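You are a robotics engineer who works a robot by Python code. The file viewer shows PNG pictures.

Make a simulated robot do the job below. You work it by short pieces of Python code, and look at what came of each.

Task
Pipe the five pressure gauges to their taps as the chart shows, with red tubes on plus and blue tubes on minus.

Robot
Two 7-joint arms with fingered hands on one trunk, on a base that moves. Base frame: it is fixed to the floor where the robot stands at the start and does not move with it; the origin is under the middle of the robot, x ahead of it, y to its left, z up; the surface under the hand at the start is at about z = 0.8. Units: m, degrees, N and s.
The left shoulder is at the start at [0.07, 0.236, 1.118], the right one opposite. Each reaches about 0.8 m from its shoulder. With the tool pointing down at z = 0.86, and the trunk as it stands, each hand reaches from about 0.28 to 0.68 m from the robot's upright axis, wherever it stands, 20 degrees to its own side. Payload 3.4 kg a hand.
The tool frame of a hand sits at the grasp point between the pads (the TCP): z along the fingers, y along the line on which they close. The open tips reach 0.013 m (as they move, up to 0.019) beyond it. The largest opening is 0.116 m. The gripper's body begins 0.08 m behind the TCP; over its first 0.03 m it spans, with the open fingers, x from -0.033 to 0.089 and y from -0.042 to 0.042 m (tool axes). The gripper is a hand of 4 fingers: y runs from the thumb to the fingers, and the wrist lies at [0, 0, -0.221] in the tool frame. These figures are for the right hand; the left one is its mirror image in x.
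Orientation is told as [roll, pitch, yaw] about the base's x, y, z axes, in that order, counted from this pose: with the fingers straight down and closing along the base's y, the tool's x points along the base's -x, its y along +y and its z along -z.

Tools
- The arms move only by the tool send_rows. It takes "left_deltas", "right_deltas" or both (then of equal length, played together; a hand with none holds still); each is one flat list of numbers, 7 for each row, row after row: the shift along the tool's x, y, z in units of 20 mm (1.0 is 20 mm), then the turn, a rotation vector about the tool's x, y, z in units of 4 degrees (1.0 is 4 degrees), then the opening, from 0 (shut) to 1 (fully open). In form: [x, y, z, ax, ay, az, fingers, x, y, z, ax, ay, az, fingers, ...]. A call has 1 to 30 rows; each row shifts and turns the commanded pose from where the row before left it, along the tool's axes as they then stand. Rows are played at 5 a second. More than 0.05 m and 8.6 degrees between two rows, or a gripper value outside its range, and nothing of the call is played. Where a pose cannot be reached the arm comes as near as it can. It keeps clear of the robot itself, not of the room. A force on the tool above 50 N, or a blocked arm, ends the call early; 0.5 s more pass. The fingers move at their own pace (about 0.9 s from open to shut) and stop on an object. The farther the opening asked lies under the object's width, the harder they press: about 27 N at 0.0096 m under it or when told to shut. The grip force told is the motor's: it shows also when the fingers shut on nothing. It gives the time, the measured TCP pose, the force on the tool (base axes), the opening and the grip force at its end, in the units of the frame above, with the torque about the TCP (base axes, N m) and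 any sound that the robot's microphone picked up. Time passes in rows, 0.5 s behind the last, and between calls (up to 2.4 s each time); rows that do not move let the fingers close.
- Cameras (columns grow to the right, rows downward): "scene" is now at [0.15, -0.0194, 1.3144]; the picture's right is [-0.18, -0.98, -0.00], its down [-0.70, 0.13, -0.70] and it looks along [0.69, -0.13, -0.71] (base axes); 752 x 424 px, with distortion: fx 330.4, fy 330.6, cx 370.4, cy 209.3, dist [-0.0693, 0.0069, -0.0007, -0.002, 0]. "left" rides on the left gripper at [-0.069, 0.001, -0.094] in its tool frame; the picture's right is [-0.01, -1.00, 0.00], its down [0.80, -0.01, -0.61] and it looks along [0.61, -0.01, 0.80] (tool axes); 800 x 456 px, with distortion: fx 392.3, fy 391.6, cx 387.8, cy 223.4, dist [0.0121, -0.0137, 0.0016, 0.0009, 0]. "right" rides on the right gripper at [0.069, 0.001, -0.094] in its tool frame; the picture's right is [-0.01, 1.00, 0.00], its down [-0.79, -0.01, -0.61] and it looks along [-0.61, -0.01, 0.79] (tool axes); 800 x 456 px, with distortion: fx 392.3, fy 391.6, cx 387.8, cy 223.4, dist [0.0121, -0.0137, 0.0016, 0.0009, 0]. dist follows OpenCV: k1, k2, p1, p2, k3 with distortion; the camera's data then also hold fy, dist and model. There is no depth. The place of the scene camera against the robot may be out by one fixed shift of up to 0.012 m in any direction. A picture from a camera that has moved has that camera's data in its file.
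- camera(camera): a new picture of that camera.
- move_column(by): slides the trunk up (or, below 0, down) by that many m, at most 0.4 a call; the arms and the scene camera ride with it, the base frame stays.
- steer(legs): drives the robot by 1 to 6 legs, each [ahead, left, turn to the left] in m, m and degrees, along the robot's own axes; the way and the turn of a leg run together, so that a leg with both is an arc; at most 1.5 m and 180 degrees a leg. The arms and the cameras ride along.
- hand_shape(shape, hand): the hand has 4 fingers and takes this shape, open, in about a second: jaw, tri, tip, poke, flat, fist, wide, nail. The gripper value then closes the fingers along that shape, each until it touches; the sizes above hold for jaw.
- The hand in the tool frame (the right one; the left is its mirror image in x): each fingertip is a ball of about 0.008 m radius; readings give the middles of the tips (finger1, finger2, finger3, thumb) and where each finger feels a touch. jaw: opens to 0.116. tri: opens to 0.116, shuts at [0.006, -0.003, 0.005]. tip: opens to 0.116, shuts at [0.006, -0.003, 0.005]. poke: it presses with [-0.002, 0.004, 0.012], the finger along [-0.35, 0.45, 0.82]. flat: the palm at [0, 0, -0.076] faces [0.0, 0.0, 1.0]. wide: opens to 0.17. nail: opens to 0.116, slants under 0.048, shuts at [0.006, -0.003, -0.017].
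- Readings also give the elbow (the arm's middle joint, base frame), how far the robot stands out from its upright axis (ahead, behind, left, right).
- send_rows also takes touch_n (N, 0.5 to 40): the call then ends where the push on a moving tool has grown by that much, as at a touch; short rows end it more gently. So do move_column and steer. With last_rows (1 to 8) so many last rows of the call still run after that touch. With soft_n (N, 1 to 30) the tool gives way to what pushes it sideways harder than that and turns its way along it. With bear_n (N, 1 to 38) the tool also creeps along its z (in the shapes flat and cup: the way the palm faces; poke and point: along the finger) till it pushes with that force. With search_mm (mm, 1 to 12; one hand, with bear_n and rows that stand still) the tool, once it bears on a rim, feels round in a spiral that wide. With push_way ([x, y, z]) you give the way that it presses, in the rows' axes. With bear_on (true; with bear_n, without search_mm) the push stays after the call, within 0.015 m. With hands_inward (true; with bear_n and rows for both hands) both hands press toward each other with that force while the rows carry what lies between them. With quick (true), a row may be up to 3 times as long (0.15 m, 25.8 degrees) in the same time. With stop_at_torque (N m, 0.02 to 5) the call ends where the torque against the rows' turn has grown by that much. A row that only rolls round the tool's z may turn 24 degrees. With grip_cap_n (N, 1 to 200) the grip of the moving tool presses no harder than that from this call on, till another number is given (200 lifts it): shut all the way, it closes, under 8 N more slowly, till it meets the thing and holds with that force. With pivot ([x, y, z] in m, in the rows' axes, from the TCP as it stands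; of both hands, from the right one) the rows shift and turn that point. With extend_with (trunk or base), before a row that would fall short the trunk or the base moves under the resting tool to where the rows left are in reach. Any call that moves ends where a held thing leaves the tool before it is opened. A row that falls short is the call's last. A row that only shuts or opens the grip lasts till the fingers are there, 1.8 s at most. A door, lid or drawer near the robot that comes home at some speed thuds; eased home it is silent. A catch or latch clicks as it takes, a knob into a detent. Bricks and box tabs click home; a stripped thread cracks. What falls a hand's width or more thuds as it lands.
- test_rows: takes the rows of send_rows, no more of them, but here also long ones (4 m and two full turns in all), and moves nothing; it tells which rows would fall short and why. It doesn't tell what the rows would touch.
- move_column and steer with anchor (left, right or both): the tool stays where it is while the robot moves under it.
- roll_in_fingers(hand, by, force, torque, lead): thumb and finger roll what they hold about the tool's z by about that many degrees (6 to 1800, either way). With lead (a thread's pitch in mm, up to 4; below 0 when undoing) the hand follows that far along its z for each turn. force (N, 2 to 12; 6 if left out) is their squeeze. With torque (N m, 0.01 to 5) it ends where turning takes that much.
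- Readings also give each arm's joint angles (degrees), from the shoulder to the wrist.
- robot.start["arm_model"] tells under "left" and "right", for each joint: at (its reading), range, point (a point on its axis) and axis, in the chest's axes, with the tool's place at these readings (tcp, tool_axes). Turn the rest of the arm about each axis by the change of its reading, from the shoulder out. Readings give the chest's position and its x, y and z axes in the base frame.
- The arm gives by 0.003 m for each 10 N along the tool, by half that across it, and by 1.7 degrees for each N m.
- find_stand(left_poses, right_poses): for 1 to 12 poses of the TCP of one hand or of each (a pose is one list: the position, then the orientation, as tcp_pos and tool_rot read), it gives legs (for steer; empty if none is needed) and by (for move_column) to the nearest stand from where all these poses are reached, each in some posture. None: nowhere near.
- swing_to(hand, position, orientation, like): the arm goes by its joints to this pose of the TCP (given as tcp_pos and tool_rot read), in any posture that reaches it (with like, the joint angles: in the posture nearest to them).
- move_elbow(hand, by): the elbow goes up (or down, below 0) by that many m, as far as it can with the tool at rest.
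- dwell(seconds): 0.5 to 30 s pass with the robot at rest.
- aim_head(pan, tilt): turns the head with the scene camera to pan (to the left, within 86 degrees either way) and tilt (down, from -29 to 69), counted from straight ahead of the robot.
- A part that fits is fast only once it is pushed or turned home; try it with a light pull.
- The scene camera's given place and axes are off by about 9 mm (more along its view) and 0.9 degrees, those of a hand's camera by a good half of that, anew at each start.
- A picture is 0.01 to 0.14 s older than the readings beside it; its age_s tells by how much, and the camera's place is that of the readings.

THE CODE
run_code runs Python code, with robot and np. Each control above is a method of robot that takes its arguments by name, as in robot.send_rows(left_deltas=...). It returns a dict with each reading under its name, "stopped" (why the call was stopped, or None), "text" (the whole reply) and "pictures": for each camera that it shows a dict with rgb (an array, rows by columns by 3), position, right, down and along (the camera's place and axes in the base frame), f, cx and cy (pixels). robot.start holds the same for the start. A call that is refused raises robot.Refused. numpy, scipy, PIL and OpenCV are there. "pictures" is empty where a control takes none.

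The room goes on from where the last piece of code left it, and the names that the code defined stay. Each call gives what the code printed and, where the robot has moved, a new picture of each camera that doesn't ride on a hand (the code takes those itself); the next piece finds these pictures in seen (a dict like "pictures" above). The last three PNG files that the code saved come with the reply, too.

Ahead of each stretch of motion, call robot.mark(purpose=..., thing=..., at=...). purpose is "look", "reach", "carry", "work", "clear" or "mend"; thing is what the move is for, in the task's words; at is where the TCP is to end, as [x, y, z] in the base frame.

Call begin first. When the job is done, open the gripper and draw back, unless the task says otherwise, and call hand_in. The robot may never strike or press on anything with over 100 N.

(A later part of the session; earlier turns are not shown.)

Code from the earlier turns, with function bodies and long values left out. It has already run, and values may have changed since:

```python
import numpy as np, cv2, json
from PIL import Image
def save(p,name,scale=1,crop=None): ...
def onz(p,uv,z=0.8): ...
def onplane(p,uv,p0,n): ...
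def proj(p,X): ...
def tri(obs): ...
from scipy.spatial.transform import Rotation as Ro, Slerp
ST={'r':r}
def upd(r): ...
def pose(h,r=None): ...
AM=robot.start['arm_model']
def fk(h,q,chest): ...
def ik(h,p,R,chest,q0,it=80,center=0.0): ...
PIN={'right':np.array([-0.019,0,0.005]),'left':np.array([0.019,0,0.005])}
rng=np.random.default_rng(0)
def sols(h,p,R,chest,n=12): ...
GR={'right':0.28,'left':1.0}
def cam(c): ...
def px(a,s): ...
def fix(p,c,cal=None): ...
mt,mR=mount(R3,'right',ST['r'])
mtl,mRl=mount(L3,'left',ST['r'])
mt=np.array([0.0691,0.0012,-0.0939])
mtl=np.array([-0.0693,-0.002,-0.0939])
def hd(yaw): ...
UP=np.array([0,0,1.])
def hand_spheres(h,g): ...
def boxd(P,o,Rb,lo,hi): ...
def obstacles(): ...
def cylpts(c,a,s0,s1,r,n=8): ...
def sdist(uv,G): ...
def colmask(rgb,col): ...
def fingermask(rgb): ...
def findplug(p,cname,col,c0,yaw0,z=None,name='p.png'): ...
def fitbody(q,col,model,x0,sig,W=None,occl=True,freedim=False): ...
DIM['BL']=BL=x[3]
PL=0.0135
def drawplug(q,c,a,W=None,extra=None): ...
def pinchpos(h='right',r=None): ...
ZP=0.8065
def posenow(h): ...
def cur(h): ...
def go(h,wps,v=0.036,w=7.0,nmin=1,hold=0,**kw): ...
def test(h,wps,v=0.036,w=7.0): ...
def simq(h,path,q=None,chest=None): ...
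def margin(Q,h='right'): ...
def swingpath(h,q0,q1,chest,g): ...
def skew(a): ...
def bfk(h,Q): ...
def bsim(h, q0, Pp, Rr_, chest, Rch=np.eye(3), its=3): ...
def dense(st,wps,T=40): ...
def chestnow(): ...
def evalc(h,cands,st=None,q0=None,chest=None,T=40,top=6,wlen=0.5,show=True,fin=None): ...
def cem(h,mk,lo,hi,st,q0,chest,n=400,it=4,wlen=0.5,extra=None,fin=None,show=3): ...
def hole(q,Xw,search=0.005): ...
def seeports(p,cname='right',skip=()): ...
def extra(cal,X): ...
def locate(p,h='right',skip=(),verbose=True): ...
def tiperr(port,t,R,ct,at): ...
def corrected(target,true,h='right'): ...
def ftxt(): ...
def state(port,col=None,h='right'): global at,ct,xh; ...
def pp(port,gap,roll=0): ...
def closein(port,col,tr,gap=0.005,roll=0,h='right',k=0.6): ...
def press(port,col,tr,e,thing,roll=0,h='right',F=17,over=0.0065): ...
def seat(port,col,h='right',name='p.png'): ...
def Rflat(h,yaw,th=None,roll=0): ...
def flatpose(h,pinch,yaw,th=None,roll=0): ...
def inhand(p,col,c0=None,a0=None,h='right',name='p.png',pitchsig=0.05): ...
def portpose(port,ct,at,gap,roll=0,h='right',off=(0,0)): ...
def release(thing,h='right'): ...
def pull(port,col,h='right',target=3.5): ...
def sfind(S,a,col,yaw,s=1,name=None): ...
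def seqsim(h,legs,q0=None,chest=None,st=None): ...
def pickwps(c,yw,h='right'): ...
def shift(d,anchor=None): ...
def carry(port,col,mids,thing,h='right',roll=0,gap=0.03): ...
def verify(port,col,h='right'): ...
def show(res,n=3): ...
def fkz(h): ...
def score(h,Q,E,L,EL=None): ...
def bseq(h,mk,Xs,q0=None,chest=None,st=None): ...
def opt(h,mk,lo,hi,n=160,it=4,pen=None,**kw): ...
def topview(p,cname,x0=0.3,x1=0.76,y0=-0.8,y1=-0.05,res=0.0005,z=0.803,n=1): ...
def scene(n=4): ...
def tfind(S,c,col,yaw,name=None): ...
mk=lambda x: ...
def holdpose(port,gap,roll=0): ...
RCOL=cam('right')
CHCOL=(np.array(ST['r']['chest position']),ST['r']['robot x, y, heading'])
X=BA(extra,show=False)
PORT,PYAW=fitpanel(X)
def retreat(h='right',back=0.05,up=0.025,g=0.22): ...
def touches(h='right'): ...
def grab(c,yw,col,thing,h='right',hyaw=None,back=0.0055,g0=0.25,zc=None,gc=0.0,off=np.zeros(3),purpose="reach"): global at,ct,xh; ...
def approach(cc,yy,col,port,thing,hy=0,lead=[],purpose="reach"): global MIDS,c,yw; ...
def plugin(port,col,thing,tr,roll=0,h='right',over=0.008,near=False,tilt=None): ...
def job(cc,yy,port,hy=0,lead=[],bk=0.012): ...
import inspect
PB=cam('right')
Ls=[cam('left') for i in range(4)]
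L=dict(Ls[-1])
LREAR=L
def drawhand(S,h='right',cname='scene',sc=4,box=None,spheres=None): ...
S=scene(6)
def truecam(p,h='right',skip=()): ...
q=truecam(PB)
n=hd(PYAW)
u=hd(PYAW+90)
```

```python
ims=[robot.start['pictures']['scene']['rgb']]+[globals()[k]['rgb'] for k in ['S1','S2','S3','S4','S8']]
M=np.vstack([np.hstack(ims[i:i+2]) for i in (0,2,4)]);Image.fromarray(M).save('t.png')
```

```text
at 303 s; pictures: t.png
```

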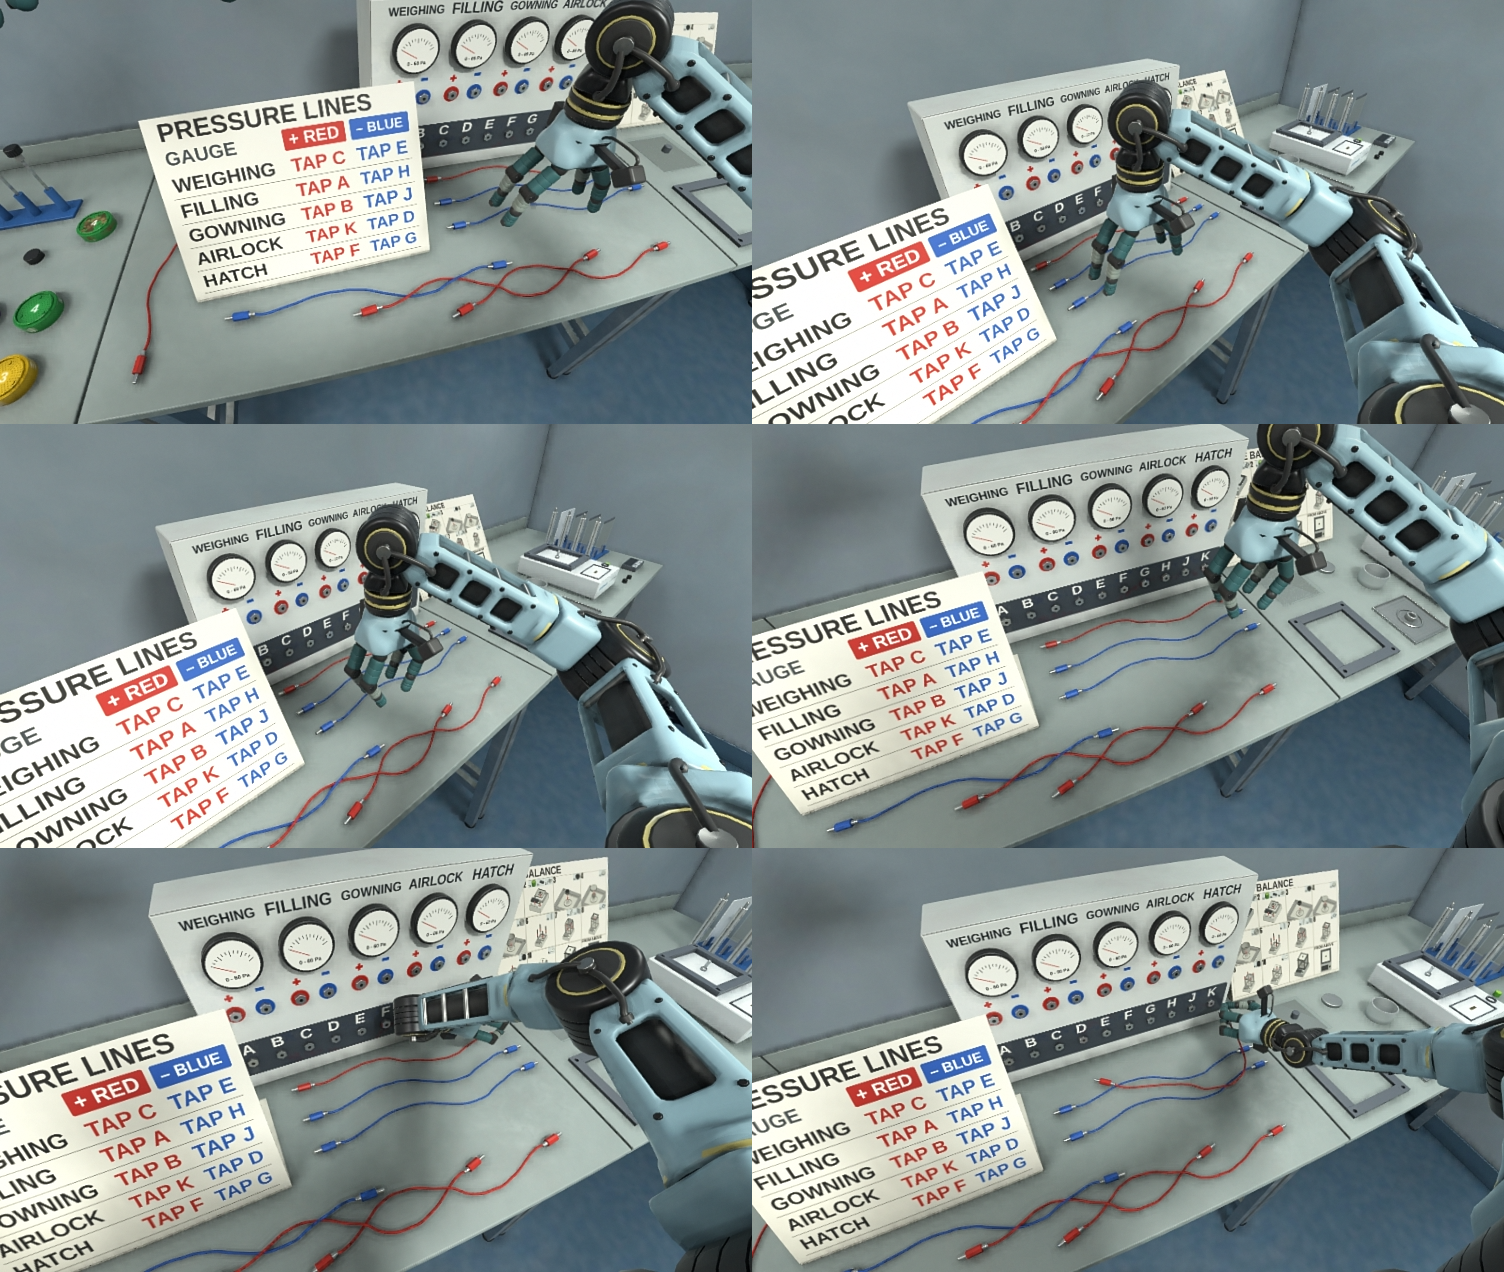

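```python
def hold2(port,gap,roll=0,th=75,h='right',along=0.0075,dyaw=0):
    R=Rflat(h,PYAW+dyaw,th,roll);return PORT[port]-hd(PYAW)*gap-hd(PYAW+dyaw)*(along+BL+PL)-R@PIN[h],R
BLOCK=np.array([(-0.045,y,z,0.012) for y in (-0.012,0.012) for z in (-0.1,-0.12,-0.14)])
def clr(h,pz,g=0.03,keys=('chart',),extra=None):
    S=hand_spheres(h,g) if extra is None else extra;P=pz[0]+S[:,:3]@pz[1].T;ob=obstacles();out=[]
    for k in keys:
        d=boxd(P,*ob[k])-S[:,3];out.append((round(float(d.min())*1000),int(d.argmin())))
    return out
for port in ['A','U0','B','U1']:
    for th in (75,70):
        for roll in ((60,90,110,130) if port in('A','U0') else (0,30,45,60)):
            print(port,th,roll,[clr('right',hold2(port,g,roll,th))[0] for g in (0.03,0.015,0.005,-0.0135)],'blk',[clr('right',hold2(port,g,roll,th),extra=BLOCK)[0][0] for g in (0.03,0.015,0.005,-0.0135)],'tab',clr('right',hold2(port,0,roll,th),keys=('table',)))
```

```text
A 75 60 [(-10, 26), (-6, 27), (-5, 27), (7, 27)] blk [-13, -12, -10, -11] tab [(31, 17)]
A 75 90 [(7, 26), (12, 27), (14, 27), (19, 28)] blk [-14, -9, -8, -3] tab [(19, 3)]
A 75 110 [(10, 20), (12, 28), (13, 28), (19, 29)] blk [-13, -9, -9, 1] tab [(-1, 30)]
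A 75 130 [(1, 28), (4, 28), (7, 29), (5, 30)] blk [-13, -11, -10, 3] tab [(-25, 30)]
A 70 60 [(-5, 26), (2, 27), (3, 27), (12, 27)] blk [-12, -6, -6, 0] tab [(33, 17)]
A 70 90 [(15, 26), (21, 26), (24, 27), (31, 27)] blk [-5, 2, 3, 9] tab [(19, 3)]
A 70 110 [(19, 20), (23, 28), (26, 28), (32, 28)] blk [-4, 1, 3, 13] tab [(-8, 30)]
A 70 130 [(11, 28), (15, 28), (18, 29), (17, 30)] blk [-11, -6, -2, 12] tab [(-36, 30)]
U0 75 60 [(-12, 23), (-11, 24), (-17, 24), (-14, 25)] blk [32, 20, 12, -2] tab [(147, 17)]
U0 75 90 [(-1, 23), (0, 24), (-1, 24), (6, 24)] blk [30, 17, 9, -7] tab [(135, 3)]
U0 75 110 [(-8, 18), (-3, 19), (-2, 19), (4, 20)] blk [30, 17, 9, -7] tab [(114, 30)]
U0 75 130 [(-10, 18), (-16, 19), (-9, 19), (-9, 20)] blk [31, 18, 9, -7] tab [(91, 30)]
U0 70 60 [(-12, 23), (-11, 24), (-17, 24), (-9, 25)] blk [36, 24, 17, 6] tab [(149, 17)]
U0 70 90 [(2, 23), (4, 24), (4, 24), (10, 24)] blk [31, 19, 11, 1] tab [(135, 3)]
U0 70 110 [(-2, 18), (4, 19), (6, 19), (14, 20)] blk [29, 16, 8, -5] tab [(108, 30)]
U0 70 130 [(-7, 18), (-10, 19), (-4, 19), (0, 20)] blk [28, 15, 6, -10] tab [(79, 30)]
B 75 0 [(8, 12), (9, 27), (10, 13), (14, 13)] blk [27, 27, 27, 27] tab [(67, 14)]
B 75 30 [(23, 26), (27, 26), (28, 27), (32, 27)] blk [29, 32, 32, 35] tab [(50, 17)]
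B 75 45 [(31, 25), (36, 26), (39, 27), (42, 27)] blk [32, 34, 36, 39] tab [(40, 17)]
B 75 60 [(40, 25), (45, 26), (48, 26), (52, 27)] blk [34, 36, 39, 42] tab [(31, 17)]
B 70 0 [(8, 12), (9, 27), (10, 13), (15, 13)] blk [27, 27, 27, 27] tab [(67, 14)]
B 70 30 [(26, 25), (30, 26), (33, 27), (36, 27)] blk [34, 35, 38, 40] tab [(54, 17)]
B 70 45 [(34, 25), (41, 26), (44, 26), (48, 27)] blk [38, 40, 42, 46] tab [(43, 17)]
B 70 60 [(43, 24), (50, 25), (54, 26), (61, 27)] blk [43, 44, 46, 51] tab [(33, 17)]
U1 75 0 [(-5, 24), (-4, 10), (-3, 10), (2, 11)] blk [50, 41, 35, 28] tab [(183, 14)]
U1 75 30 [(10, 24), (7, 24), (8, 24), (15, 24)] blk [54, 45, 39, 32] tab [(166, 17)]
U1 75 45 [(20, 24), (17, 24), (17, 24), (21, 24)] blk [57, 47, 42, 34] tab [(156, 17)]
U1 75 60 [(30, 24), (27, 24), (27, 24), (30, 24)] blk [59, 50, 45, 37] tab [(147, 17)]
U1 70 0 [(-4, 24), (-4, 24), (-3, 10), (3, 11)] blk [54, 44, 38, 30] tab [(183, 14)]
U1 70 30 [(12, 24), (9, 24), (10, 24), (16, 24)] blk [60, 51, 45, 38] tab [(170, 17)]
U1 70 45 [(23, 24), (20, 24), (20, 24), (23, 24)] blk [63, 54, 49, 42] tab [(159, 17)]
U1 70 60 [(34, 24), (31, 24), (31, 24), (33, 24)] blk [66, 57, 53, 46] tab [(149, 17)]
at 303 s; pictures: none, as the robot has not moved
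```

```python
S=scene(4);ce,ye=tfind(S,(0.41,-0.397),'r',122);ce2,ye2=tfind(S,(0.405,-0.50),'r',-108)
TH=70
c0,_=chestnow()
def mkA(x):
    pr=flatpose('right',ce-0.012*hd(ye)+0.05*UP,ye);pk=flatpose('right',ce-0.006*hd(ye)+0.001*UP,ye)
    d=np.array([x[4]-c0[0],x[5]-c0[1],x[6]-c0[2]])
    return [('rows',[flatpose('right',[x[0],x[1],0.96],x[2],x[3]),pr,pk]),('rows',[flatpose('right',ce+0.09*UP+[0.02,0,0],ye-10)]),('ride',d),
            ('rows',[flatpose('right',[x[7],x[8],0.93],x[9],x[10],x[11]),hold2('A',0.03,90,70,dyaw=8),hold2('A',-0.0133,90,70)])]
xb=opt('right',mkA,[0.45,-0.46,30,50,0.12,-0.22,1.2,0.5,-0.33,20,55,10],[0.6,-0.36,90,80,0.26,0.05,1.42,0.62,-0.24,80,85,80],n=160,it=4)
print(seqsim('right',mkA(xb)))
```

```text
plug [ 0.4099 -0.3964  0.8065] 120.0 fill 0.97
plug [ 0.4049 -0.4976  0.8065] -109.4 fill 0.94
score -325.2 marg 0.0 err 0.1047 spd 14.0 len 41.0 x [ 0.541 -0.379 42.761 79.551  0.22  -0.217  1.342  0.554 -0.241 44.224 79.713 67.942]
   [[60, 36, -147, 69, -164, -65, -81], [80, 55, -147, 96, -164, -55, -73], [30, 7, -102, 51, -79, -62, -37]]
[(0, 'j5', 0.1049, 14, [60, 36, -147, 69, -164, -65, -81]), (0, 'j3', 0.1047, 11, [80, 55, -147, 96, -164, -55, -73]), (0, 'j3', 0.0844, 10, [30, 7, -101, 51, -79, -62, -37])]
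at 303 s; pictures: none, as the robot has not moved
```

```python
def mkA2(x):
    pr=flatpose('right',ce2-0.012*hd(ye2)+0.05*UP,ye2);pk=flatpose('right',ce2-0.006*hd(ye2)+0.001*UP,ye2)
    d=np.array([x[4]-c0[0],x[5]-c0[1],x[6]-c0[2]])
    return [('anchor',d),('rows',[flatpose('right',[x[0],x[1],0.96],x[2],x[3]),pr,pk]),
            ('rows',[flatpose('right',ce2+0.05*UP,ye2+4),flatpose('right',[x[7],x[8],0.95],x[9],x[10],x[11]),hold2('A',0.03,90,70,dyaw=8),hold2('A',-0.0133,90,70)])]
for k in range(2):
    xb=opt('right',mkA2,[0.42,-0.55,-80,40,0.08,-0.1,1.15,0.48,-0.45,-70,45,-10],[0.62,-0.40,-20,80,0.30,0.06,1.42,0.62,-0.28,0,85,70],n=160,it=4)
    print(seqsim('right',mkA2(xb)))
```

```text
score -1.0 marg 17.0 err 0.0 spd 17.0 len 51.0 x [  0.502  -0.485 -60.862  40.      0.283   0.047   1.405   0.59   -0.38  -41.564  45.     20.111]
   [[27, 92, -99, 99, -87, -56, -97], [17, 43, -97, 59, 27, -89, -94], [21, 30, -105, 41, -97, -75, -4]]
[(12, 'j4', 0.0, 8, [27, 92, -99, 99, -87, -56, -97]), (17, 'j6', 0.0, 17, [17, 43, -96, 59, 27, -89, -94]), (18, 'j6', 0.0, 15, [21, 30, -105, 41, -97, -75, -4])]
score -0.8 marg 18.0 err 0.0 spd 18.0 len 51.0 x [  0.568  -0.494 -80.     47.337   0.241   0.06    1.4     0.604  -0.419 -12.106  80.287  45.594]
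   [[31, 90, -96, 94, -88, -49, -94], [20, 41, -93, 54, 26, -88, -101], [26, 25, -110, 30, -93, -73, 2]]
[(12, 'j4', 0.0, 8, [31, 90, -96, 94, -88, -49, -94]), (17, 'j6', 0.0, 18, [20, 41, -93, 54, 26, -88, -101]), (19, 'j6', 0.0, 15, [26, 25, -110, 30, -93, -73, 2])]
at 303 s; pictures: none, as the robot has not moved
```

```python
def mkA3(x):
    pr=flatpose('right',ce-0.012*hd(ye)+0.05*UP,ye);pk=flatpose('right',ce-0.006*hd(ye)+0.001*UP,ye)
    d0=np.array([x[12]-c0[0],x[13]-c0[1],x[6]-c0[2]]);d=np.array([x[4]-x[12],x[5]-x[13],0])
    return [('ride',d0*[1,1,0]),('anchor',d0*[0,0,1]+[0,0,1e-5]),('rows',[flatpose('right',[x[0],x[1],0.96],x[2],x[3]),pr,pk]),('rows',[flatpose('right',ce+0.07*UP+[0.02,0,0],ye-10)]),('ride',d),
            ('rows',[flatpose('right',[x[7],x[8],0.93],x[9],x[10],x[11]),hold2('A',0.03,90,70,dyaw=8),hold2('A',-0.0133,90,70)])]
xb=opt('right',mkA3,[0.45,-0.55,30,50,0.15,-0.3,1.25,0.5,-0.33,20,55,10,0.2,-0.45],[0.62,-0.36,90,80,0.3,0.05,1.42,0.62,-0.24,80,85,80,0.3,-0.25],n=160,it=4)
print(seqsim('right',mkA3(xb)));XA3=xb
# later pick of the dragged end
qA=[21,30,-105,41,-97,-75,-4]
for yy in (-125,-135):
    cc=np.array([0.45,-0.45,ZP])
    def mkL(x):
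        d=np.array([x[4]-c0[0],x[5]-c0[1],x[6]-c0[2]])
        return [('anchor',d),('rows',[flatpose('right',[x[0],x[1],0.96],x[2],x[3]),flatpose('right',cc-0.012*hd(yy)+0.05*UP,yy,75),flatpose('right',cc-0.006*hd(yy),yy,75)])]
    xb=opt('right',mkL,[0.42,-0.55,-90,40,0.2,-0.05,1.25],[0.62,-0.35,-20,80,0.32,0.06,1.42],n=120,it=3)
```

```text
score -12.3 marg 7.0 err 0.0 spd 18.0 len 53.0 x [ 0.561 -0.407 87.382 80.     0.209 -0.254  1.33   0.53  -0.251 69.333 70.707 64.301  0.269 -0.434]
   [[36, 72, -92, 133, -44, -67, -160], [57, 15, -144, 82, -152, -37, -81], [63, 29, -138, 103, -146, -24, -87], [33, 1, -105, 46, -73, -61, -38]]
[(10, 'j4', 0.0, 1, [36, 72, -92, 133, -44, -67, -160]), (1, 'j3', 0.0, 17, [57, 15, -145, 82, -151, -37, -81]), (2, 'j3', 0.0, 11, [63, 29, -138, 103, -146, -24, -87]), (2, 'j3', 0.0, 13, [33, 1, -105, 46, -73, -61, -38])]
score -4.0 marg 6.0 err 0.0 spd 17.0 len 29.0 x [  0.469  -0.532 -78.044  50.242   0.307   0.06    1.367]
   [[27, 101, -100, 105, -91, -57, -94], [26, 40, -98, 57, 44, -100, -95]]
score -3.4 marg 8.0 err 0.0 spd 17.0 len 30.0 x [  0.42   -0.518 -87.613  49.288   0.311   0.054   1.359]
   [[27, 103, -100, 108, -90, -57, -95], [31, 40, -101, 54, 56, -99, -95]]
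at 303 s; pictures: none, as the robot has not moved
```

```python
def canpick(cc,yy,q0,ch0,st,th=75,lo=(0.2,-0.15,1.22),hi=(0.32,0.06,1.42),n=100):
    def mkL(x):
        d=np.array([x[4]-ch0[0],x[5]-ch0[1],x[6]-ch0[2]])
        return [('anchor',d),('rows',[flatpose('right',[cc[0]+x[0],cc[1]+x[1],0.96],yy*x[2],x[3]),flatpose('right',cc-0.012*hd(yy)+0.05*UP,yy,th),flatpose('right',cc-0.006*hd(yy),yy,th)])]
    return opt('right',mkL,[-0.05,-0.12,0.3,35,*lo],[0.15,0.08,0.8,80,*hi],n=n,it=3,q0=np.array(qA,float),chest=np.array(ch0),st=st)
stA=hold2('A',0.03,90,70,dyaw=8)
for cc,yy in [((0.45,-0.39),-140),((0.43,-0.40),-165),((0.42,-0.40),-185),((0.44,-0.37),-110)]:
    print(cc,yy);canpick(np.array([*cc,ZP]),yy,qA,[0.283,0.047,1.405],stA)
```

```text
(0.45, -0.39) -140
score -8.0 marg 2.0 err 0.0 spd 19.0 len 27.0 x [ 0.112  0.019  0.71  35.     0.32   0.057  1.373]
   [[21, 45, -110, 61, -104, -80, -10], [25, 33, -91, 50, 55, -104, -92]]
(0.43, -0.4) -165
score -8.4 marg 3.0 err 0.0 spd 18.0 len 29.0 x [ 0.142  0.021  0.8   35.     0.289  0.04   1.334]
   [[27, 52, -109, 75, -103, -73, -15], [33, 39, -93, 45, 79, -106, -91]]
(0.42, -0.4) -185
score -8.2 marg 4.0 err 0.0 spd 19.0 len 32.0 x [ 0.145 -0.042  0.722 36.077  0.32   0.03   1.33 ]
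   [[25, 53, -110, 80, -104, -75, -19], [24, 45, -78, 44, 86, -107, -89]]
(0.44, -0.37) -110
score -9.9 marg 0.0 err 0.0 spd 20.0 len 24.0 x [ 0.05   0.048  0.743 38.686  0.32   0.06   1.411]
   [[16, 34, -109, 40, -103, -84, -1], [16, 26, -95, 52, 28, -103, -90]]
at 303 s; pictures: none, as the robot has not moved
```

```python
for ch in ([0.2235,-0.2194,1.337],[0.26,-0.3,1.337],[0.26,-0.4,1.337],[0.22,-0.45,1.337]):
    for hy in (0,-8):
        pk=flatpose('right',ce-0.006*hd(ye),ye+hy,70)
        s=sols('right',*pk,np.array(ch),n=16);print(ch,hy,[(int(a[0]),[int(v) for v in a[1]],list(a[2])) for a in s[:2]])
```

```text
[0.2235, -0.2194, 1.337] 0 [(43, [23, 51, -83, 70, -42, 72, 127], [np.float64(0.37), np.float64(-0.65), np.float64(1.16)]), (27, [-3, 41, -37, 70, 107, -87, -43], [np.float64(0.3), np.float64(-0.62), np.float64(1.12)])]
[0.2235, -0.2194, 1.337] -8 [(51, [28, 54, -95, 73, -28, 64, 121], [np.float64(0.37), np.float64(-0.66), np.float64(1.18)]), (50, [27, 54, -93, 73, -29, 64, 121], [np.float64(0.37), np.float64(-0.66), np.float64(1.17)])]
[0.26, -0.3, 1.337] 0 [(43, [-2, 41, -50, 81, 110, -72, -37], [np.float64(0.34), np.float64(-0.7), np.float64(1.12)]), (38, [19, 48, -84, 81, -47, 59, 134], [np.float64(0.4), np.float64(-0.72), np.float64(1.15)])]
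[0.26, -0.3, 1.337] -8 [(48, [-10, 43, -45, 84, 112, -67, -38], [np.float64(0.31), np.float64(-0.71), np.float64(1.12)]), (47, [-11, 42, -43, 84, 111, -68, -37], [np.float64(0.31), np.float64(-0.7), np.float64(1.12)])]
[0.26, -0.4, 1.337] 0 [(51, [2, 31, -59, 80, 104, -63, -28], [np.float64(0.35), np.float64(-0.76), np.float64(1.09)]), (46, [-3, 28, -50, 80, 98, -68, -27], [np.float64(0.33), np.float64(-0.74), np.float64(1.08)])]
[0.26, -0.4, 1.337] -8 [(55, [-2, 34, -58, 84, 108, -55, -29], [np.float64(0.34), np.float64(-0.77), np.float64(1.1)]), (54, [-6, 31, -50, 84, 102, -59, -28], [np.float64(0.32), np.float64(-0.76), np.float64(1.09)])]
[0.22, -0.45, 1.337] 0 [(43, [9, 21, -59, 71, 102, -65, -25], [np.float64(0.34), np.float64(-0.76), np.float64(1.08)]), (41, [5, 18, -52, 71, 96, -69, -24], [np.float64(0.33), np.float64(-0.75), np.float64(1.07)])]
[0.22, -0.45, 1.337] -8 [(49, [8, 26, -65, 76, 110, -53, -26], [np.float64(0.34), np.float64(-0.78), np.float64(1.09)]), (46, [3, 23, -55, 76, 102, -58, -24], [np.float64(0.32), np.float64(-0.77), np.float64(1.08)])]
at 303 s; pictures: none, as the robot has not moved
```

```python
def mkA4(x,hy=-6):
    pr=flatpose('right',ce-0.012*hd(ye)+0.05*UP,ye+hy);pk=flatpose('right',ce-0.006*hd(ye)+0.001*UP,ye+hy)
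    d0=np.array([x[4]-c0[0],x[5]-c0[1],0])
    return [('rows',[flatpose('right',[0.6,-0.42,1.0],15,70)]),('ride',d0),('rows',[flatpose('right',[x[0],x[1],0.96],x[2],x[3]),pr,pk]),
            ('rows',[flatpose('right',ce+0.07*UP+[0.02,0,0],ye-10),flatpose('right',[x[6],x[7],0.94],x[8],x[9],x[10]),hold2('A',0.03,90,70,dyaw=8),hold2('A',-0.0133,90,70)])]
xb=opt('right',mkA4,[0.45,-0.55,30,50,0.2,-0.46,0.5,-0.38,20,55,10],[0.62,-0.36,95,85,0.33,-0.25,0.62,-0.26,80,85,80],n=200,it=5)
print(seqsim('right',mkA4(xb)));XA4=xb
q=fix(RCOL,'right');save(RCOL,'r.png',1.5);print(CHCOL,q['position'])
```

```text
score -11.4 marg 5.0 err 0.0 spd 17.0 len 44.0 x [ 0.62  -0.41  49.495 75.451  0.329 -0.353  0.502 -0.376 54.243 72.583 55.125]
   [[32, 78, -97, 136, -55, -56, -157], [50, 33, -144, 90, -154, -35, -95], [16, -15, -99, 33, -85, -67, -44]]
[(7, 'j4', 0.0, 5, [32, 78, -97, 136, -55, -56, -157]), (0, 'j3', 0.0013, 11, [50, 33, -144, 90, -154, -35, -95]), (1, 'j3', 0.0, 17, [16, -15, -99, 33, -85, -67, -44])]
(array([ 0.2225, -0.2893,  1.3378]), [0.2139, -0.2901, 0.2]) [ 0.4281 -0.3159  0.972 ]
at 303 s; pictures: r.png
```

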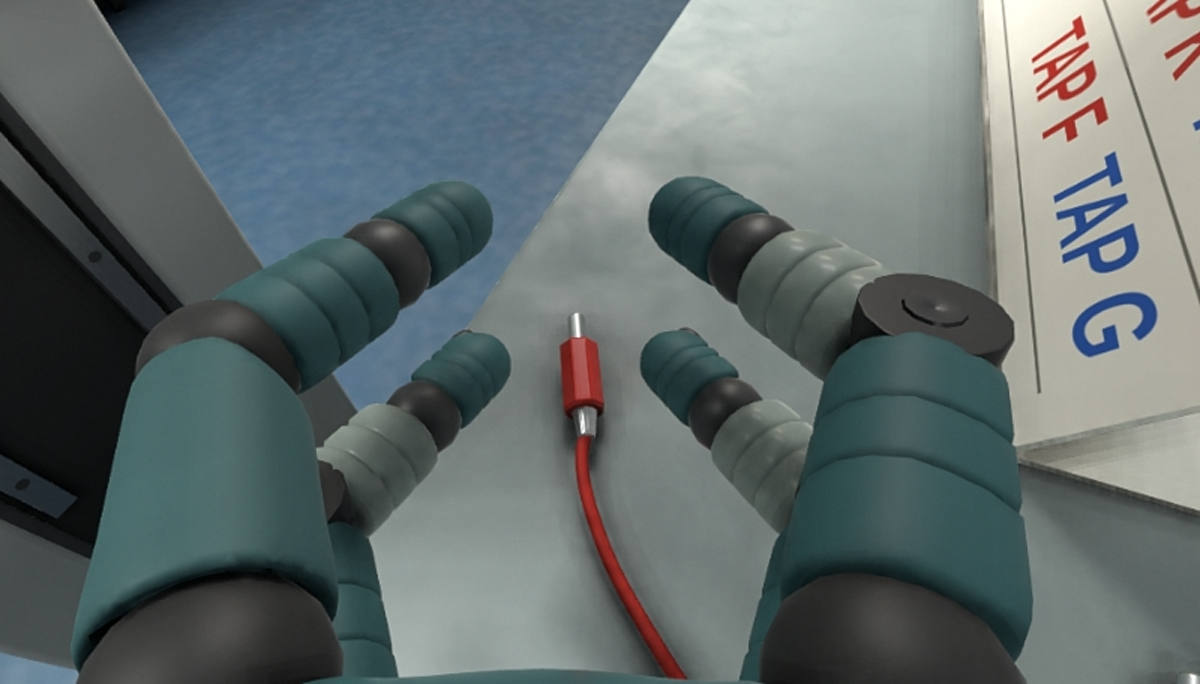

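```python
def mkA5(x,hy=-6):
    pr=flatpose('right',ce-0.012*hd(ye)+0.05*UP,ye+hy);pk=flatpose('right',ce-0.006*hd(ye)+0.001*UP,ye+hy)
    d0=np.array([x[4]-c0[0],x[5]-c0[1],0]);d1=np.array([x[11]-x[4],x[12]-x[5],0])
    return [('anchor',d0),('rows',[flatpose('right',[x[0],x[1],x[13]],x[2],x[3]),pr,pk]),
            ('rows',[flatpose('right',ce+0.08*UP+[0.04,0,0],ye-20)]),('ride',d1),('rows',[flatpose('right',[x[6],x[7],0.93],x[8],x[9],x[10]),hold2('A',0.03,90,70,dyaw=8),hold2('A',-0.0133,90,70)])]
def mkA6(x,hy=-6):
    L=mkA5(x,hy);return [('ride',L[0][1])]+L[1:]
lo=[0.45,-0.55,30,50,0.18,-0.46,0.5,-0.33,20,55,10,0.18,-0.3,0.93];hi=[0.62,-0.34,95,85,0.26,-0.3,0.62,-0.23,80,85,80,0.26,-0.1,1.0]
XA5=opt('right',mkA5,lo,hi,n=160,it=4);print(seqsim('right',mkA5(XA5)))
XA6=opt('right',mkA6,lo,hi,n=160,it=4);print(seqsim('right',mkA6(XA6)))
```

```text
score -15.0 marg 1.0 err 0.0007 spd 16.0 len 44.0 x [ 0.62  -0.404 33.912 73.736  0.18  -0.315  0.572 -0.255 65.577 69.02  36.923  0.26  -0.294  0.939]
   [[39, 49, -89, 123, -36, -75, -171], [58, 29, -143, 70, -162, -55, -74], [71, 44, -142, 95, -157, -42, -73], [20, -3, -90, 43, -90, -59, -42]]
[(0, 'j7', 0.0, 7, [39, 49, -89, 123, -36, -75, -171]), (0, 'j5', 0.0003, 15, [58, 29, -143, 70, -162, -55, -74]), (2, 'j5', 0.0, 10, [71, 44, -142, 95, -157, -42, -73]), (5, 'j3', 0.0, 14, [20, -3, -90, 43, -90, -59, -42])]
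score -8.3 marg 10.0 err 0.0 spd 13.0 len 52.0 x [ 0.481 -0.411 90.136 82.962  0.23  -0.443  0.546 -0.297 37.918 76.008 68.017  0.18  -0.209  0.939]
   [[56, 14, -142, 76, -148, -39, -81], [61, 31, -132, 101, -139, -23, -89], [35, 4, -107, 43, -75, -60, -30]]
[(3, 'j3', 0.0, 12, [56, 14, -143, 76, -147, -39, -81]), (5, 'j3', 0.0, 10, [61, 31, -132, 101, -139, -23, -89]), (7, 'j3', 0.0, 12, [35, 4, -107, 43, -75, -60, -30])]
at 303 s; pictures: none, as the robot has not moved
```

```python
TH=75
def Rz(a): return Ro.from_euler('z',a,degrees=True).as_matrix()
def stance():
    r=ST['r'];c=r['chest position'];return np.array([c[0],c[1],c[2],r['robot x, y, heading'][2]])
_fk0=globals().get('_fk0',fk)
def fk(h,q,chest):
    yw_=chest[3] if len(chest)>3 else ST['r']['robot x, y, heading'][2]
    x,R,pts,axs=_fk0(h,q,np.zeros(3));D=Rz(yw_);c=np.array(chest[:3]);return D@x+c,D@R,pts@D.T+c,axs@D.T
_ob0=globals().get('_ob0',obstacles)
def obstacles():
    ob=_ob0();o,Rb=ob['panel'][:2]
    ob['wall']=(o,Rb,np.array([.272,-2,.7]),np.array([.6,2,2.5]));ob['upstand']=(o,Rb,np.array([.26,-2,.7]),np.array([.3,2,.85]))
    ob['panel']=(o,Rb,np.array([.006,-.548,.8]),np.array([.127,.053,1.168]))
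    a,Rb2=ob['chartbase'][:2]
    for nm,e0 in (('gusR',.075),('gusL',.34)):
        for k,(d0,d1,zt) in enumerate([(.03,.1,.06),(.08,.15,.14),(.13,.165,.2),(.1,.185,.06)]): ob[nm+str(k)]=(a,Rb2,np.array([e0-.002,d0,0]),np.array([e0+.002,d1,zt]))
    return ob
def armsph(pts):
    # pts (...,7,3) -> centres, radii
    s,e,w=pts[...,1,:],pts[...,3,:],pts[...,5,:]
    C=[w+(e-w)*f for f in (.2,.4,.6,.8,1.)]+[e+(s-e)*f for f in (.25,.5,.75)]
    return np.stack(C,-2),np.array([.05,.052,.055,.06,.072,.066,.066,.066])
def vbox(P,o,Rb,lo,hi):
    c=(P-o)@Rb;d=np.maximum(lo-c,c-hi);return np.linalg.norm(np.maximum(d,0),axis=-1)+np.minimum(d.max(-1),0)
def vsim(h,Q0,Pp,Rr_,SN):
    # SN: N,4 stances
    D=Ro.from_euler('z',SN[:,3:4],degrees=True).as_matrix()
    Pl=np.einsum('nji,ntj->nti',D,Pp-SN[:,None,:3]);Rl=np.einsum('nji,ntjk->ntik',D,Rr_)
    Q,E,_=bsim(h,Q0,Pl,Rl,np.zeros(3));N,T=E.shape
    pl=bfk(h,Q.reshape(-1,7))[2].reshape(N,T,7,3)
    return Q,E,pl,np.einsum('nij,ntkj->ntki',D,pl)+SN[:,None,None,:3],Pl,Rl
def vclear(h,Pp,Rr_,pw,pl,Pl,Rl,g=0.27,skip=()):
    S=hand_spheres(h,g);H=Pp[...,None,:]+np.einsum('...ij,kj->...ki',Rr_,S[:,:3]);A,ra=armsph(pw);out={}
    for k,b in obstacles().items():
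        if k in skip or k.startswith('plug'): continue
        kk=k[:3] if k.startswith('gus') else k
        d=(vbox(A,*b)-ra).min(-1)-0.012
        if k not in('table','chartbase'): d=np.minimum(d,(vbox(H,*b)-S[:,3]).min(-1))
        elif k=='table': d=np.minimum(d,(vbox(H[...,28:,:],*b)-S[28:,3]).min(-1)+0.01)
        out[kk]=np.minimum(out.get(kk,9),d)
    Hl=Pl[...,None,:]+np.einsum('...ij,kj->...ki',Rl,S[:,:3]);Al,_=armsph(pl);B=np.concatenate([Hl,Al[...,:4,:]],-2);rb=np.r_[S[:,3],ra[:4]];I=np.eye(3);z=np.zeros(3)
    d=np.minimum(vbox(B,z,I,np.array([-.15,-.17,-.17]),np.array([.14,.17,.08])),np.linalg.norm(B-[.05,0,.22],axis=-1)-.11)
    d=np.minimum(d,vbox(B,z,I,np.array([-.25,-.09,-1]),np.array([-.05,.09,.3])));out['self']=(d-rb).min(-1)
    return out
def vseq(h,LG,q0=None,sn=None,st=None,want=0.02,verbose=False):
    N=len(LG);Q=np.tile(np.array(ST['r'][h+'_joint angles'] if q0 is None else q0,float),(N,1));SN=np.tile(stance() if sn is None else np.array(sn,float),(N,1));STs=[st or cur(h)]*N
    mg=np.full(N,99.);er=np.zeros(N);spd=np.zeros(N);Lt=np.zeros(N);pen=np.zeros(N);info=[]
    for j in range(len(LG[0])):
        kind=LG[0][j][0]
        if kind=='to':
            S2=np.array([l[j][1] for l in LG],float)
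            STs=[(b[:3]+Rz(b[3]-a[3])@(s[0]-a[:3]),Rz(b[3]-a[3])@s[1]) for s,a,b in zip(STs,SN,S2)];Lt+=(np.linalg.norm((S2-SN)[:,:2],axis=1)+abs(S2-SN)[:,2])/0.036+abs(S2-SN)[:,3]/6;SN=S2;continue
        T=max(8,int(dense(STs[0],LG[0][j][1],2)[2]*1.6));Dn=[dense(s,l[j][1],T) for s,l in zip(STs,LG)]
        L=np.array([d[2] for d in Dn]);Pp=np.array([d[0] for d in Dn]);Rr_=np.array([d[1] for d in Dn])
        Qp,E,pl,pw,Pl,Rl=vsim(h,Q,Pp,Rr_,SN);Mg,sp=score(h,Qp,E,L);o=LG[0][j][2] if len(LG[0][j])>2 else {}
        C=vclear(h,Pp[:,::-2],Rr_[:,::-2],pw[:,::-2],pl[:,::-2],Pl[:,::-2],Rl[:,::-2],o.get('g',0.27),o.get('skip',()));C={k:v.min(1) for k,v in C.items()}
        pen+=sum(np.maximum(o.get('want',want)-v,0) for v in C.values())
        m=Mg[:,(2 if not info else 0):].min(1);mg=np.minimum(mg,m);er=np.maximum(er,E.max(1));spd=np.maximum(spd,sp);Lt+=L;Q=Qp[:,-1];STs=[l[j][1][-1][:2] for l in LG]
        info.append((m,E.max(1),sp,L,Q,C))
    sc=np.minimum(mg,18)-3000*np.maximum(er-0.001,0)-0.4*np.maximum(spd-16,0)-0.3*Lt-900*pen
    return sc,info
def vinfo(info,i=0):
    for m,e,sp,L,Q,C in info: print('  marg %d err %.4f spd %d len %d'%(m[i],e[i],sp[i],L[i]),[int(v) for v in Q[i]],{k:round(float(v[i]),3) for k,v in C.items() if v[i]<0.035})
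def vopt(h,mk,lo,hi,n=120,it=5,pen=None,x0=None,**kw):
    lo=np.array(lo,float);hi=np.array(hi,float);Xs=rng.uniform(lo,hi,(n,len(lo)))
    if x0 is not None: Xs[0]=x0;Xs[1:n//2]=np.clip(x0+rng.normal(0,.1,(n//2-1,len(lo)))*(hi-lo),lo,hi)
    for k in range(it):
        sc,info=vseq(h,[mk(x) for x in Xs],**kw)
        if pen: sc=sc-np.array([pen(x) for x in Xs])
        o=np.argsort(-sc);el=Xs[o[:max(6,n//14)]]
        if k<it-1: Xs=np.vstack([el,np.clip(el[rng.integers(0,len(el),n-len(el))]+rng.normal(0,1,(n-len(el),len(lo)))*(hi-lo)*0.17*0.65**k,lo,hi)])
    i=o[0];print('score',sc[i].round(1),'x',[round(float(v),3) for v in Xs[i]]);vinfo(info,i);return Xs[i]
x,R,pts,axs=fk('left',[0,0,0,2,0,0,0],[0,0,0,0]);print(pts.round(3),np.linalg.norm(pts[5]-pts[1]))
import time;t0=time.time()
CG=np.array([0.823,0.281,ZP]);CI=np.array([0.925,0.126,ZP]);CH_=np.array([0.879,0.333,ZP]);CJ=np.array([0.902,-0.191,ZP]);CHR=np.array([0.898,-0.11,ZP])
def mkG(x):
    return [('to',x[:4]),('rows',[flatpose('left',[x[4],x[5],x[6]],x[7],x[8]),flatpose('left',CG+0.07*UP,0,x[9]),flatpose('left',CG,0,x[9])])]
xb=vopt('left',mkG,[0.2,-0.22,1.22,-35,0.75,0.0,1.15,-30,20,10],[0.27,-0.05,1.35,0,0.88,0.28,1.35,30,50,45]);print(time.time()-t0)
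```

```text
[[ 0.067  0.17   0.   ]
 [ 0.067  0.237  0.   ]
 [ 0.067  0.237 -0.082]
 [ 0.097  0.237 -0.273]
 [ 0.072  0.237 -0.372]
 [ 0.079  0.237 -0.578]
 [ 0.081  0.237 -0.633]] 0.5779220860653784
score 10.8 x [0.241, -0.081, 1.226, 0.0, 0.811, 0.145, 1.235, -15.311, 26.483, 14.81]
  marg 20 err 0.0000 spd 6 len 17 [88, 39, -130, 59, -72, 39, -73] {'chart': 0.02}
11.196985006332397
at 303 s; pictures: none, as the robot has not moved
```

```python
def mkI(x):
    return [('to',x[:4]),('rows',[flatpose('left',[x[4],x[5],x[6]],x[7],x[8]),flatpose('left',CI+[-0.01,0,0.07],-85+x[10],x[9],x[11]),flatpose('left',CI,-85+x[10],x[9],x[11])],{'want':0.012})]
XI=vopt('left',mkI,[0.2,-0.25,1.15,-40,0.78,-0.05,1.1,-90,15,10,-8,-6],[0.28,-0.0,1.35,0,0.9,0.2,1.35,-10,50,50,8,6],pen=lambda x:40*(x[0]-0.2))
def mkJ(x):
    g=CJ+[0.022,0.004,0]
    return [('to',x[:4]),('rows',[flatpose('left',[x[4],x[5],x[6]],x[7],x[8]),flatpose('left',g+[-0.01,0.13,0.06],-88+x[10],x[9],x[11]),flatpose('left',g+[0,0,0.02],-88+x[10],x[9],x[11]),flatpose('left',g,-88+x[10],x[9],x[11])],{'want':0.007,'g':0.52})]
XJ=vopt('left',mkJ,[0.22,-0.35,1.15,-50,0.78,-0.02,1.05,-90,15,25,-8,-6],[0.31,-0.05,1.35,-10,0.9,0.2,1.3,-30,60,70,10,6],pen=lambda x:40*(x[0]-0.2),n=160,it=6)
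```

```text
score -3.3 x [0.251, -0.0, 1.236, -20.853, 0.874, 0.006, 1.271, -53.469, 40.49, 19.219, 8.0, 6.0]
  marg 24 err 0.0000 spd 10 len 18 [80, 43, -119, 56, -59, 39, -147] {'wall': 0.009, 'upstand': 0.004}
score 3.2 x [0.31, -0.167, 1.188, -15.625, 0.862, -0.02, 1.093, -49.91, 42.382, 32.724, 6.63, -0.229]
  marg 18 err 0.0000 spd 12 len 19 [87, 30, -123, 64, -42, 34, -148] {'panel': 0.005, 'wall': 0.017, 'chart': 0.028, 'upstand': 0.008}
at 303 s; pictures: none, as the robot has not moved
```

```python
S=scene(8);q=fix(S,'scene');SW=S
im=cv2.resize(S['rgb'][90:260,0:300],None,fx=4.5,fy=4.5,interpolation=cv2.INTER_CUBIC);im=np.clip((im.astype(float)-50)*2,0,255).astype(np.uint8);Image.fromarray(im).save('t.png')
im=cv2.resize(LREAR['rgb'][160:240,200:480],None,fx=5,fy=5,interpolation=cv2.INTER_CUBIC);im=np.clip((im.astype(float)-50)*2,0,255).astype(np.uint8);Image.fromarray(im).save('l.png')
# brightness profiles across the upstand, against distance from the nut plane
n=hd(PYAW);u=hd(PYAW+90);o=PORT['A']*[1,1,0]
for nm,P,cn in (('scene',S,'scene'),('left',LREAR,'left')):
    q=fix(P,cn);g=cv2.cvtColor(P['rgb'],cv2.COLOR_RGB2GRAY).astype(np.float32);ds=np.arange(0.24,0.345,0.003);prof=[]
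    for d in ds:
        U=proj(q,o+n*d+np.outer(np.linspace(0.2,0.4,40),u)+UP*0.8).astype(np.float32);prof.append(cv2.remap(g,U[:,0][None],U[:,1][None],cv2.INTER_LINEAR).mean())
    print(nm,(q['position']-o)@n,q['position'][2],[(round(float(d),3),int(v)) for d,v in zip(ds,prof)])
```

```text
scene -0.38388642397062805 1.4967775294524934 [(0.24, 104), (0.243, 102), (0.246, 100), (0.249, 97), (0.252, 94), (0.255, 90), (0.258, 87), (0.261, 84), (0.264, 80), (0.267, 77), (0.27, 80), (0.273, 85), (0.276, 88), (0.279, 91), (0.282, 95), (0.285, 99), (0.288, 102), (0.291, 104), (0.294, 106), (0.297, 107), (0.3, 109), (0.303, 110), (0.306, 111), (0.309, 112), (0.312, 113), (0.315, 113), (0.318, 113), (0.321, 113), (0.324, 116), (0.327, 121), (0.33, 107), (0.333, 87), (0.336, 77), (0.339, 75), (0.342, 78)]
left 0.09648987540899351 1.604684551976919 [(0.24, 118), (0.243, 116), (0.246, 113), (0.249, 110), (0.252, 106), (0.255, 101), (0.258, 99), (0.261, 95), (0.264, 95), (0.267, 108), (0.27, 118), (0.273, 124), (0.276, 129), (0.279, 133), (0.282, 112), (0.285, 94), (0.288, 76), (0.291, 81), (0.294, 101), (0.297, 118), (0.3, 128), (0.303, 131), (0.306, 132), (0.309, 132), (0.312, 132), (0.315, 132), (0.318, 132), (0.321, 132), (0.324, 132), (0.327, 131), (0.33, 131), (0.333, 131), (0.336, 131), (0.339, 131), (0.342, 131)]
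at 303 s; pictures: t.png, l.png
```

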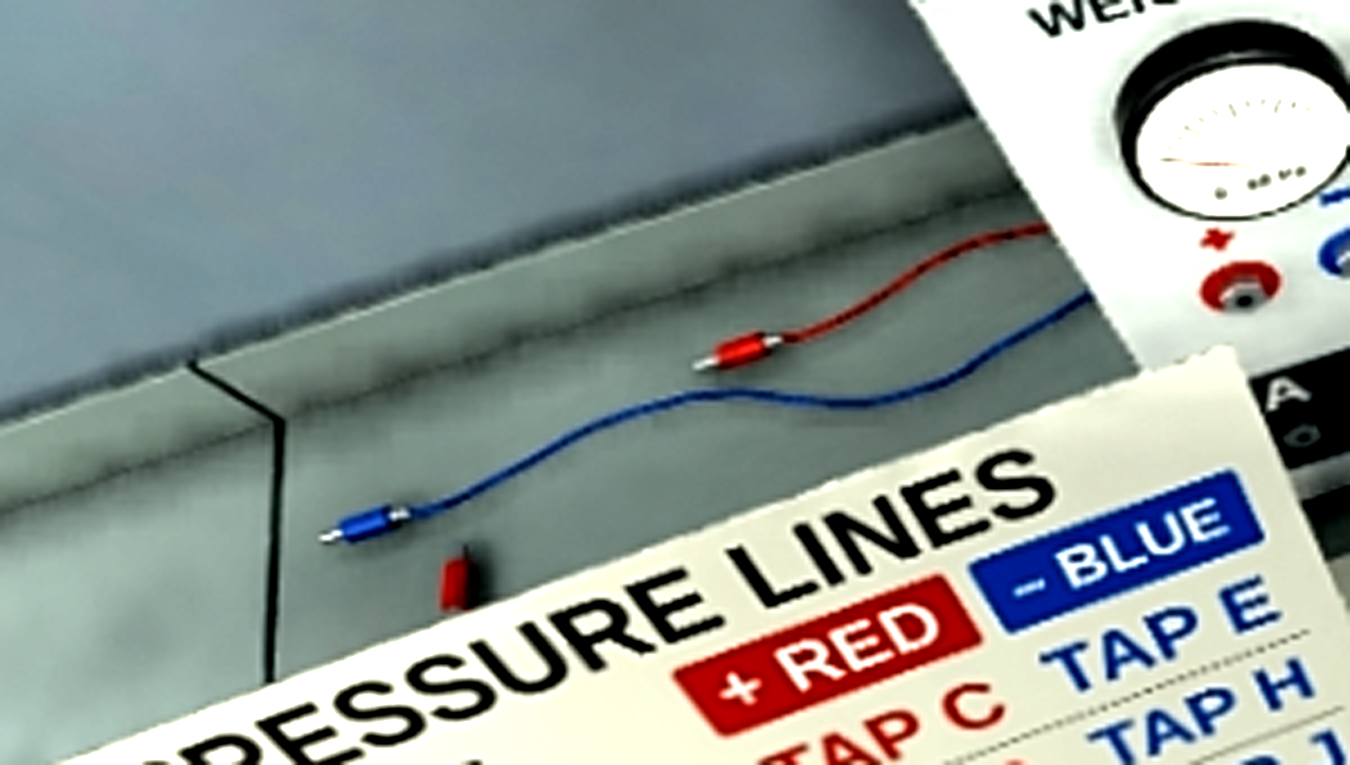

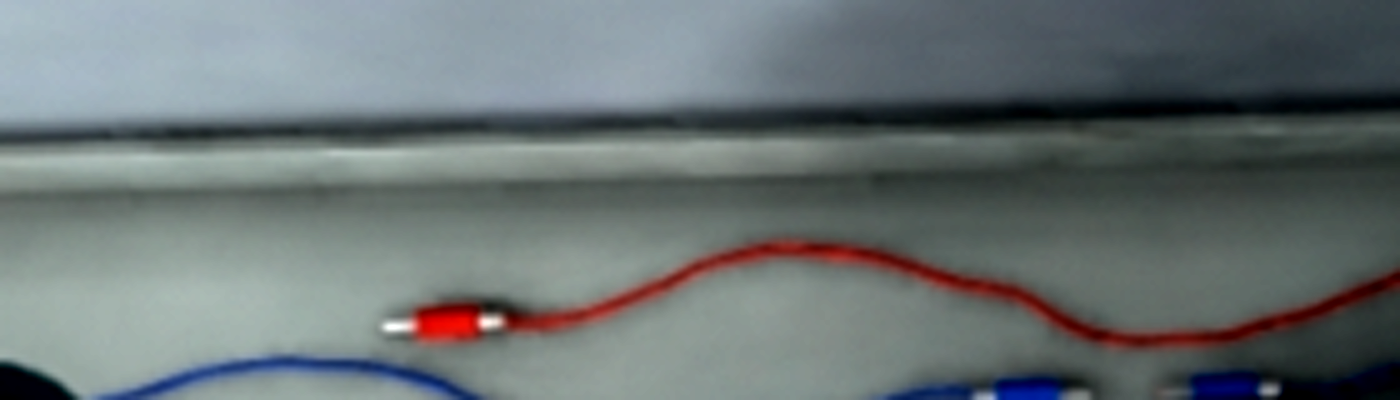

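```python
def obstacles():
    ob=_ob0();o,Rb=ob['panel'][:2]
    ob['wall']=(o,Rb,np.array([.272,-2,.7]),np.array([.6,2,2.5]));ob['upstand']=(o,Rb,np.array([.2655,-2,.7]),np.array([.3,2,.861]))
    ob['panel']=(o,Rb,np.array([.006,-.548,.8]),np.array([.127,.053,1.168]))
    a,Rb2=ob['chartbase'][:2]
    for nm,e0 in (('gusR',.075),('gusL',.34)):
        for k,(d0,d1,zt) in enumerate([(.04,.1,.06),(.09,.15,.14),(.13,.165,.2),(.1,.185,.06)]): ob[nm+str(k)]=(a,Rb2,np.array([e0-.002,d0,0]),np.array([e0+.002,d1,zt]))
    return ob
def mkRA(x,cc,yy):
    return [('to',x[:4]),('rows',[flatpose('right',[x[4],x[5],0.97],x[6],x[7]),flatpose('right',cc-0.012*hd(yy)+0.05*UP,yy,70),flatpose('right',cc-0.006*hd(yy),yy,70)],{'want':0.008}),
      ('rows',[flatpose('right',cc+0.04*UP-0.01*hd(yy),yy,70),flatpose('right',[0.665,-0.225,0.885],x[8],x[9],x[10]),hold2('A',0.02,90,70,dyaw=8),hold2('A',-0.0133,90,70)],{'want':0.005,'g':0.05})]
for yy in (15,40):
    cc=np.array([0.664,-0.262,ZP]);print('yaw',yy)
    xb=vopt('right',lambda x:mkRA(x,cc,yy),[0.12,-0.25,1.25,-25,0.58,-0.42,0,50,5,65,20],[0.223,0.0,1.42,5,0.66,-0.28,45,85,40,90,70],pen=lambda x:0,n=100,it=4)
```

```text
yaw 15
score 10.7 x [0.201, -0.191, 1.345, 3.296, 0.648, -0.375, 9.949, 82.214, 19.247, 70.518, 42.377]
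  marg 18 err 0.0000 spd 12 len 7 [27, 28, -98, 76, -59, -57, -143] {}
  marg 21 err 0.0000 spd 11 len 15 [26, 14, -90, 53, -89, -58, -35] {'panel': 0.005, 'table': 0.035, 'chart': 0.031}
yaw 40
score 10.6 x [0.207, -0.196, 1.33, 2.722, 0.64, -0.374, 13.113, 83.728, 17.97, 73.941, 70.0]
  marg 25 err 0.0000 spd 13 len 7 [35, 38, -103, 79, -84, -37, -125] {}
  marg 38 err 0.0000 spd 8 len 15 [27, 16, -91, 60, -85, -58, -39] {'panel': 0.005, 'table': 0.035, 'chart': 0.031}
at 303 s; pictures: none, as the robot has not moved
```

```python
CGN=np.array([0.374,0.299,ZP]);LH=0.46
def laywps(curve,yaws,ths,hang,lead=0.03):
    """curve: ground points from far pin tip to held plug centre"""
    C=np.array(curve,float);s=np.r_[0,np.cumsum(np.linalg.norm(np.diff(C,axis=0),axis=1))];out=[]
    for i in range(len(C)):
        f=s[i]/s[-1];yw_=np.interp(f,*yaws);th=np.interp(f,*ths);tg=(C[min(i+1,len(C)-1)]-C[max(i-1,0)]);tg/=np.linalg.norm(tg)
        p=np.r_[C[i]+(tg*lead*min(1,f*6)-hang*hd(yw_)[:2])*min(1,(1-f)*5),ZP+LH*(1-f)]
        out.append(flatpose('left',p,yw_,th))
    return out
CURVE_A=[(0.69,-0.255),(0.60,-0.28),(0.52,-0.295),(0.45,-0.265),(0.43,-0.19),(0.43,-0.11),(0.43,-0.04)]
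def mkGN(x):
    thg=x[0]
    return [('rows',[flatpose('left',[x[1],x[2],x[3]],x[4],x[5]),flatpose('left',CGN+0.09*UP,0,thg),flatpose('left',CGN,0,thg)]),
            ('rows',[flatpose('left',CGN+[0.02,0,0.07],0,thg),flatpose('left',[0.58,0.33,1.1],x[6],x[7]),flatpose('left',[0.75,0.28,1.31],x[8],x[9]),flatpose('left',[0.73,-0.02,1.32],x[10],x[11]),flatpose('left',[0.69,-0.24,1.31],x[12],x[13])],{'g':0.05}),
            ('rows',laywps(CURVE_A,([0,0.5,1],[x[12],x[14],-90]),([0,0.5,1],[x[13],x[15],thg]),0.04),{'g':0.05,'want':0.012})]
lo=[15,0.5,0.2,1.15,-30,10,-20,20,-30,40,-50,40,-80,40,-90,30];hi=[45,0.7,0.36,1.35,20,50,20,60,20,85,0,85,-20,85,-45,70]
XG=vopt('left',mkGN,lo,hi,n=100,it=5)
```

```text
score -122.3 x [15.283, 0.633, 0.326, 1.15, 6.133, 28.972, 3.728, 20.0, 20.0, 75.137, -31.503, 46.911, -71.995, 53.311, -90.0, 59.859]
  marg 0 err 0.0337 spd 8 len 27 [119, 144, -147, 99, -117, 42, -116] {}
  marg 1 err 0.0003 spd 13 len 33 [115, 43, -97, 109, -60, 40, -100] {}
  marg 0 err 0.0299 spd 15 len 19 [65, 51, -136, 119, -153, 35, -77] {'chart': 0.027, 'self': 0.025}
at 303 s; pictures: none, as the robot has not moved
```

```python
def manifold(h,q=None,sn=None,step=4,n=45):
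    q=np.array(ST['r'][h+'_joint angles'] if q is None else q,float);sn=stance() if sn is None else sn;p,R,_,_=fk(h,q,sn);rg=np.array(AM[h]['range']);out=[]
    for sg in (-1,1):
        qq=q.copy();prev=None;L=[]
        for i in range(n):
            x,Rx,pts,axs=fk(h,qq,sn);J=np.vstack([np.cross(axs,x-pts).T,0.2*axs.T]);v=np.linalg.svd(J)[2][-1]
            v=v*np.sign(v@prev) if prev is not None else v*np.sign(v[2])*sg
            prev=v;qq,e,pts=ik(h,p,R,sn,qq+v*step,it=10)
            if e>1e-3 or np.min(np.minimum(qq-rg[:,0],rg[:,1]-qq))<2: break
            L.append((qq,pts[3]))
        out=L[::-1]+[(q,fk(h,q,sn)[2][3])] if sg<0 else out+L
    return out
MF=manifold('left',n=70)
for q_,e_ in MF[::5]: print([int(v) for v in q_],e_.round(2))
```

```text
[158, 11, -144, 69, -44, 58, -56] [0.41 0.06 1.58]
[153, 16, -132, 69, -57, 63, -51] [0.43 0.08 1.57]
[146, 21, -120, 69, -69, 69, -48] [0.44 0.1  1.55]
[139, 24, -107, 69, -80, 76, -46] [0.46 0.11 1.53]
[131, 26, -94, 69, -90, 83, -46] [0.48 0.11 1.51]
[123, 25, -81, 69, -101, 89, -46] [0.5  0.11 1.48]
[115, 23, -67, 69, -111, 96, -48] [0.52 0.1  1.46]
[108, 20, -55, 69, -122, 102, -51] [0.54 0.09 1.44]
[102, 15, -42, 69, -134, 107, -56] [0.55 0.07 1.42]
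[97, 8, -31, 69, -147, 112, -62] [0.56 0.05 1.4 ]
at 303 s; pictures: none, as the robot has not moved
```

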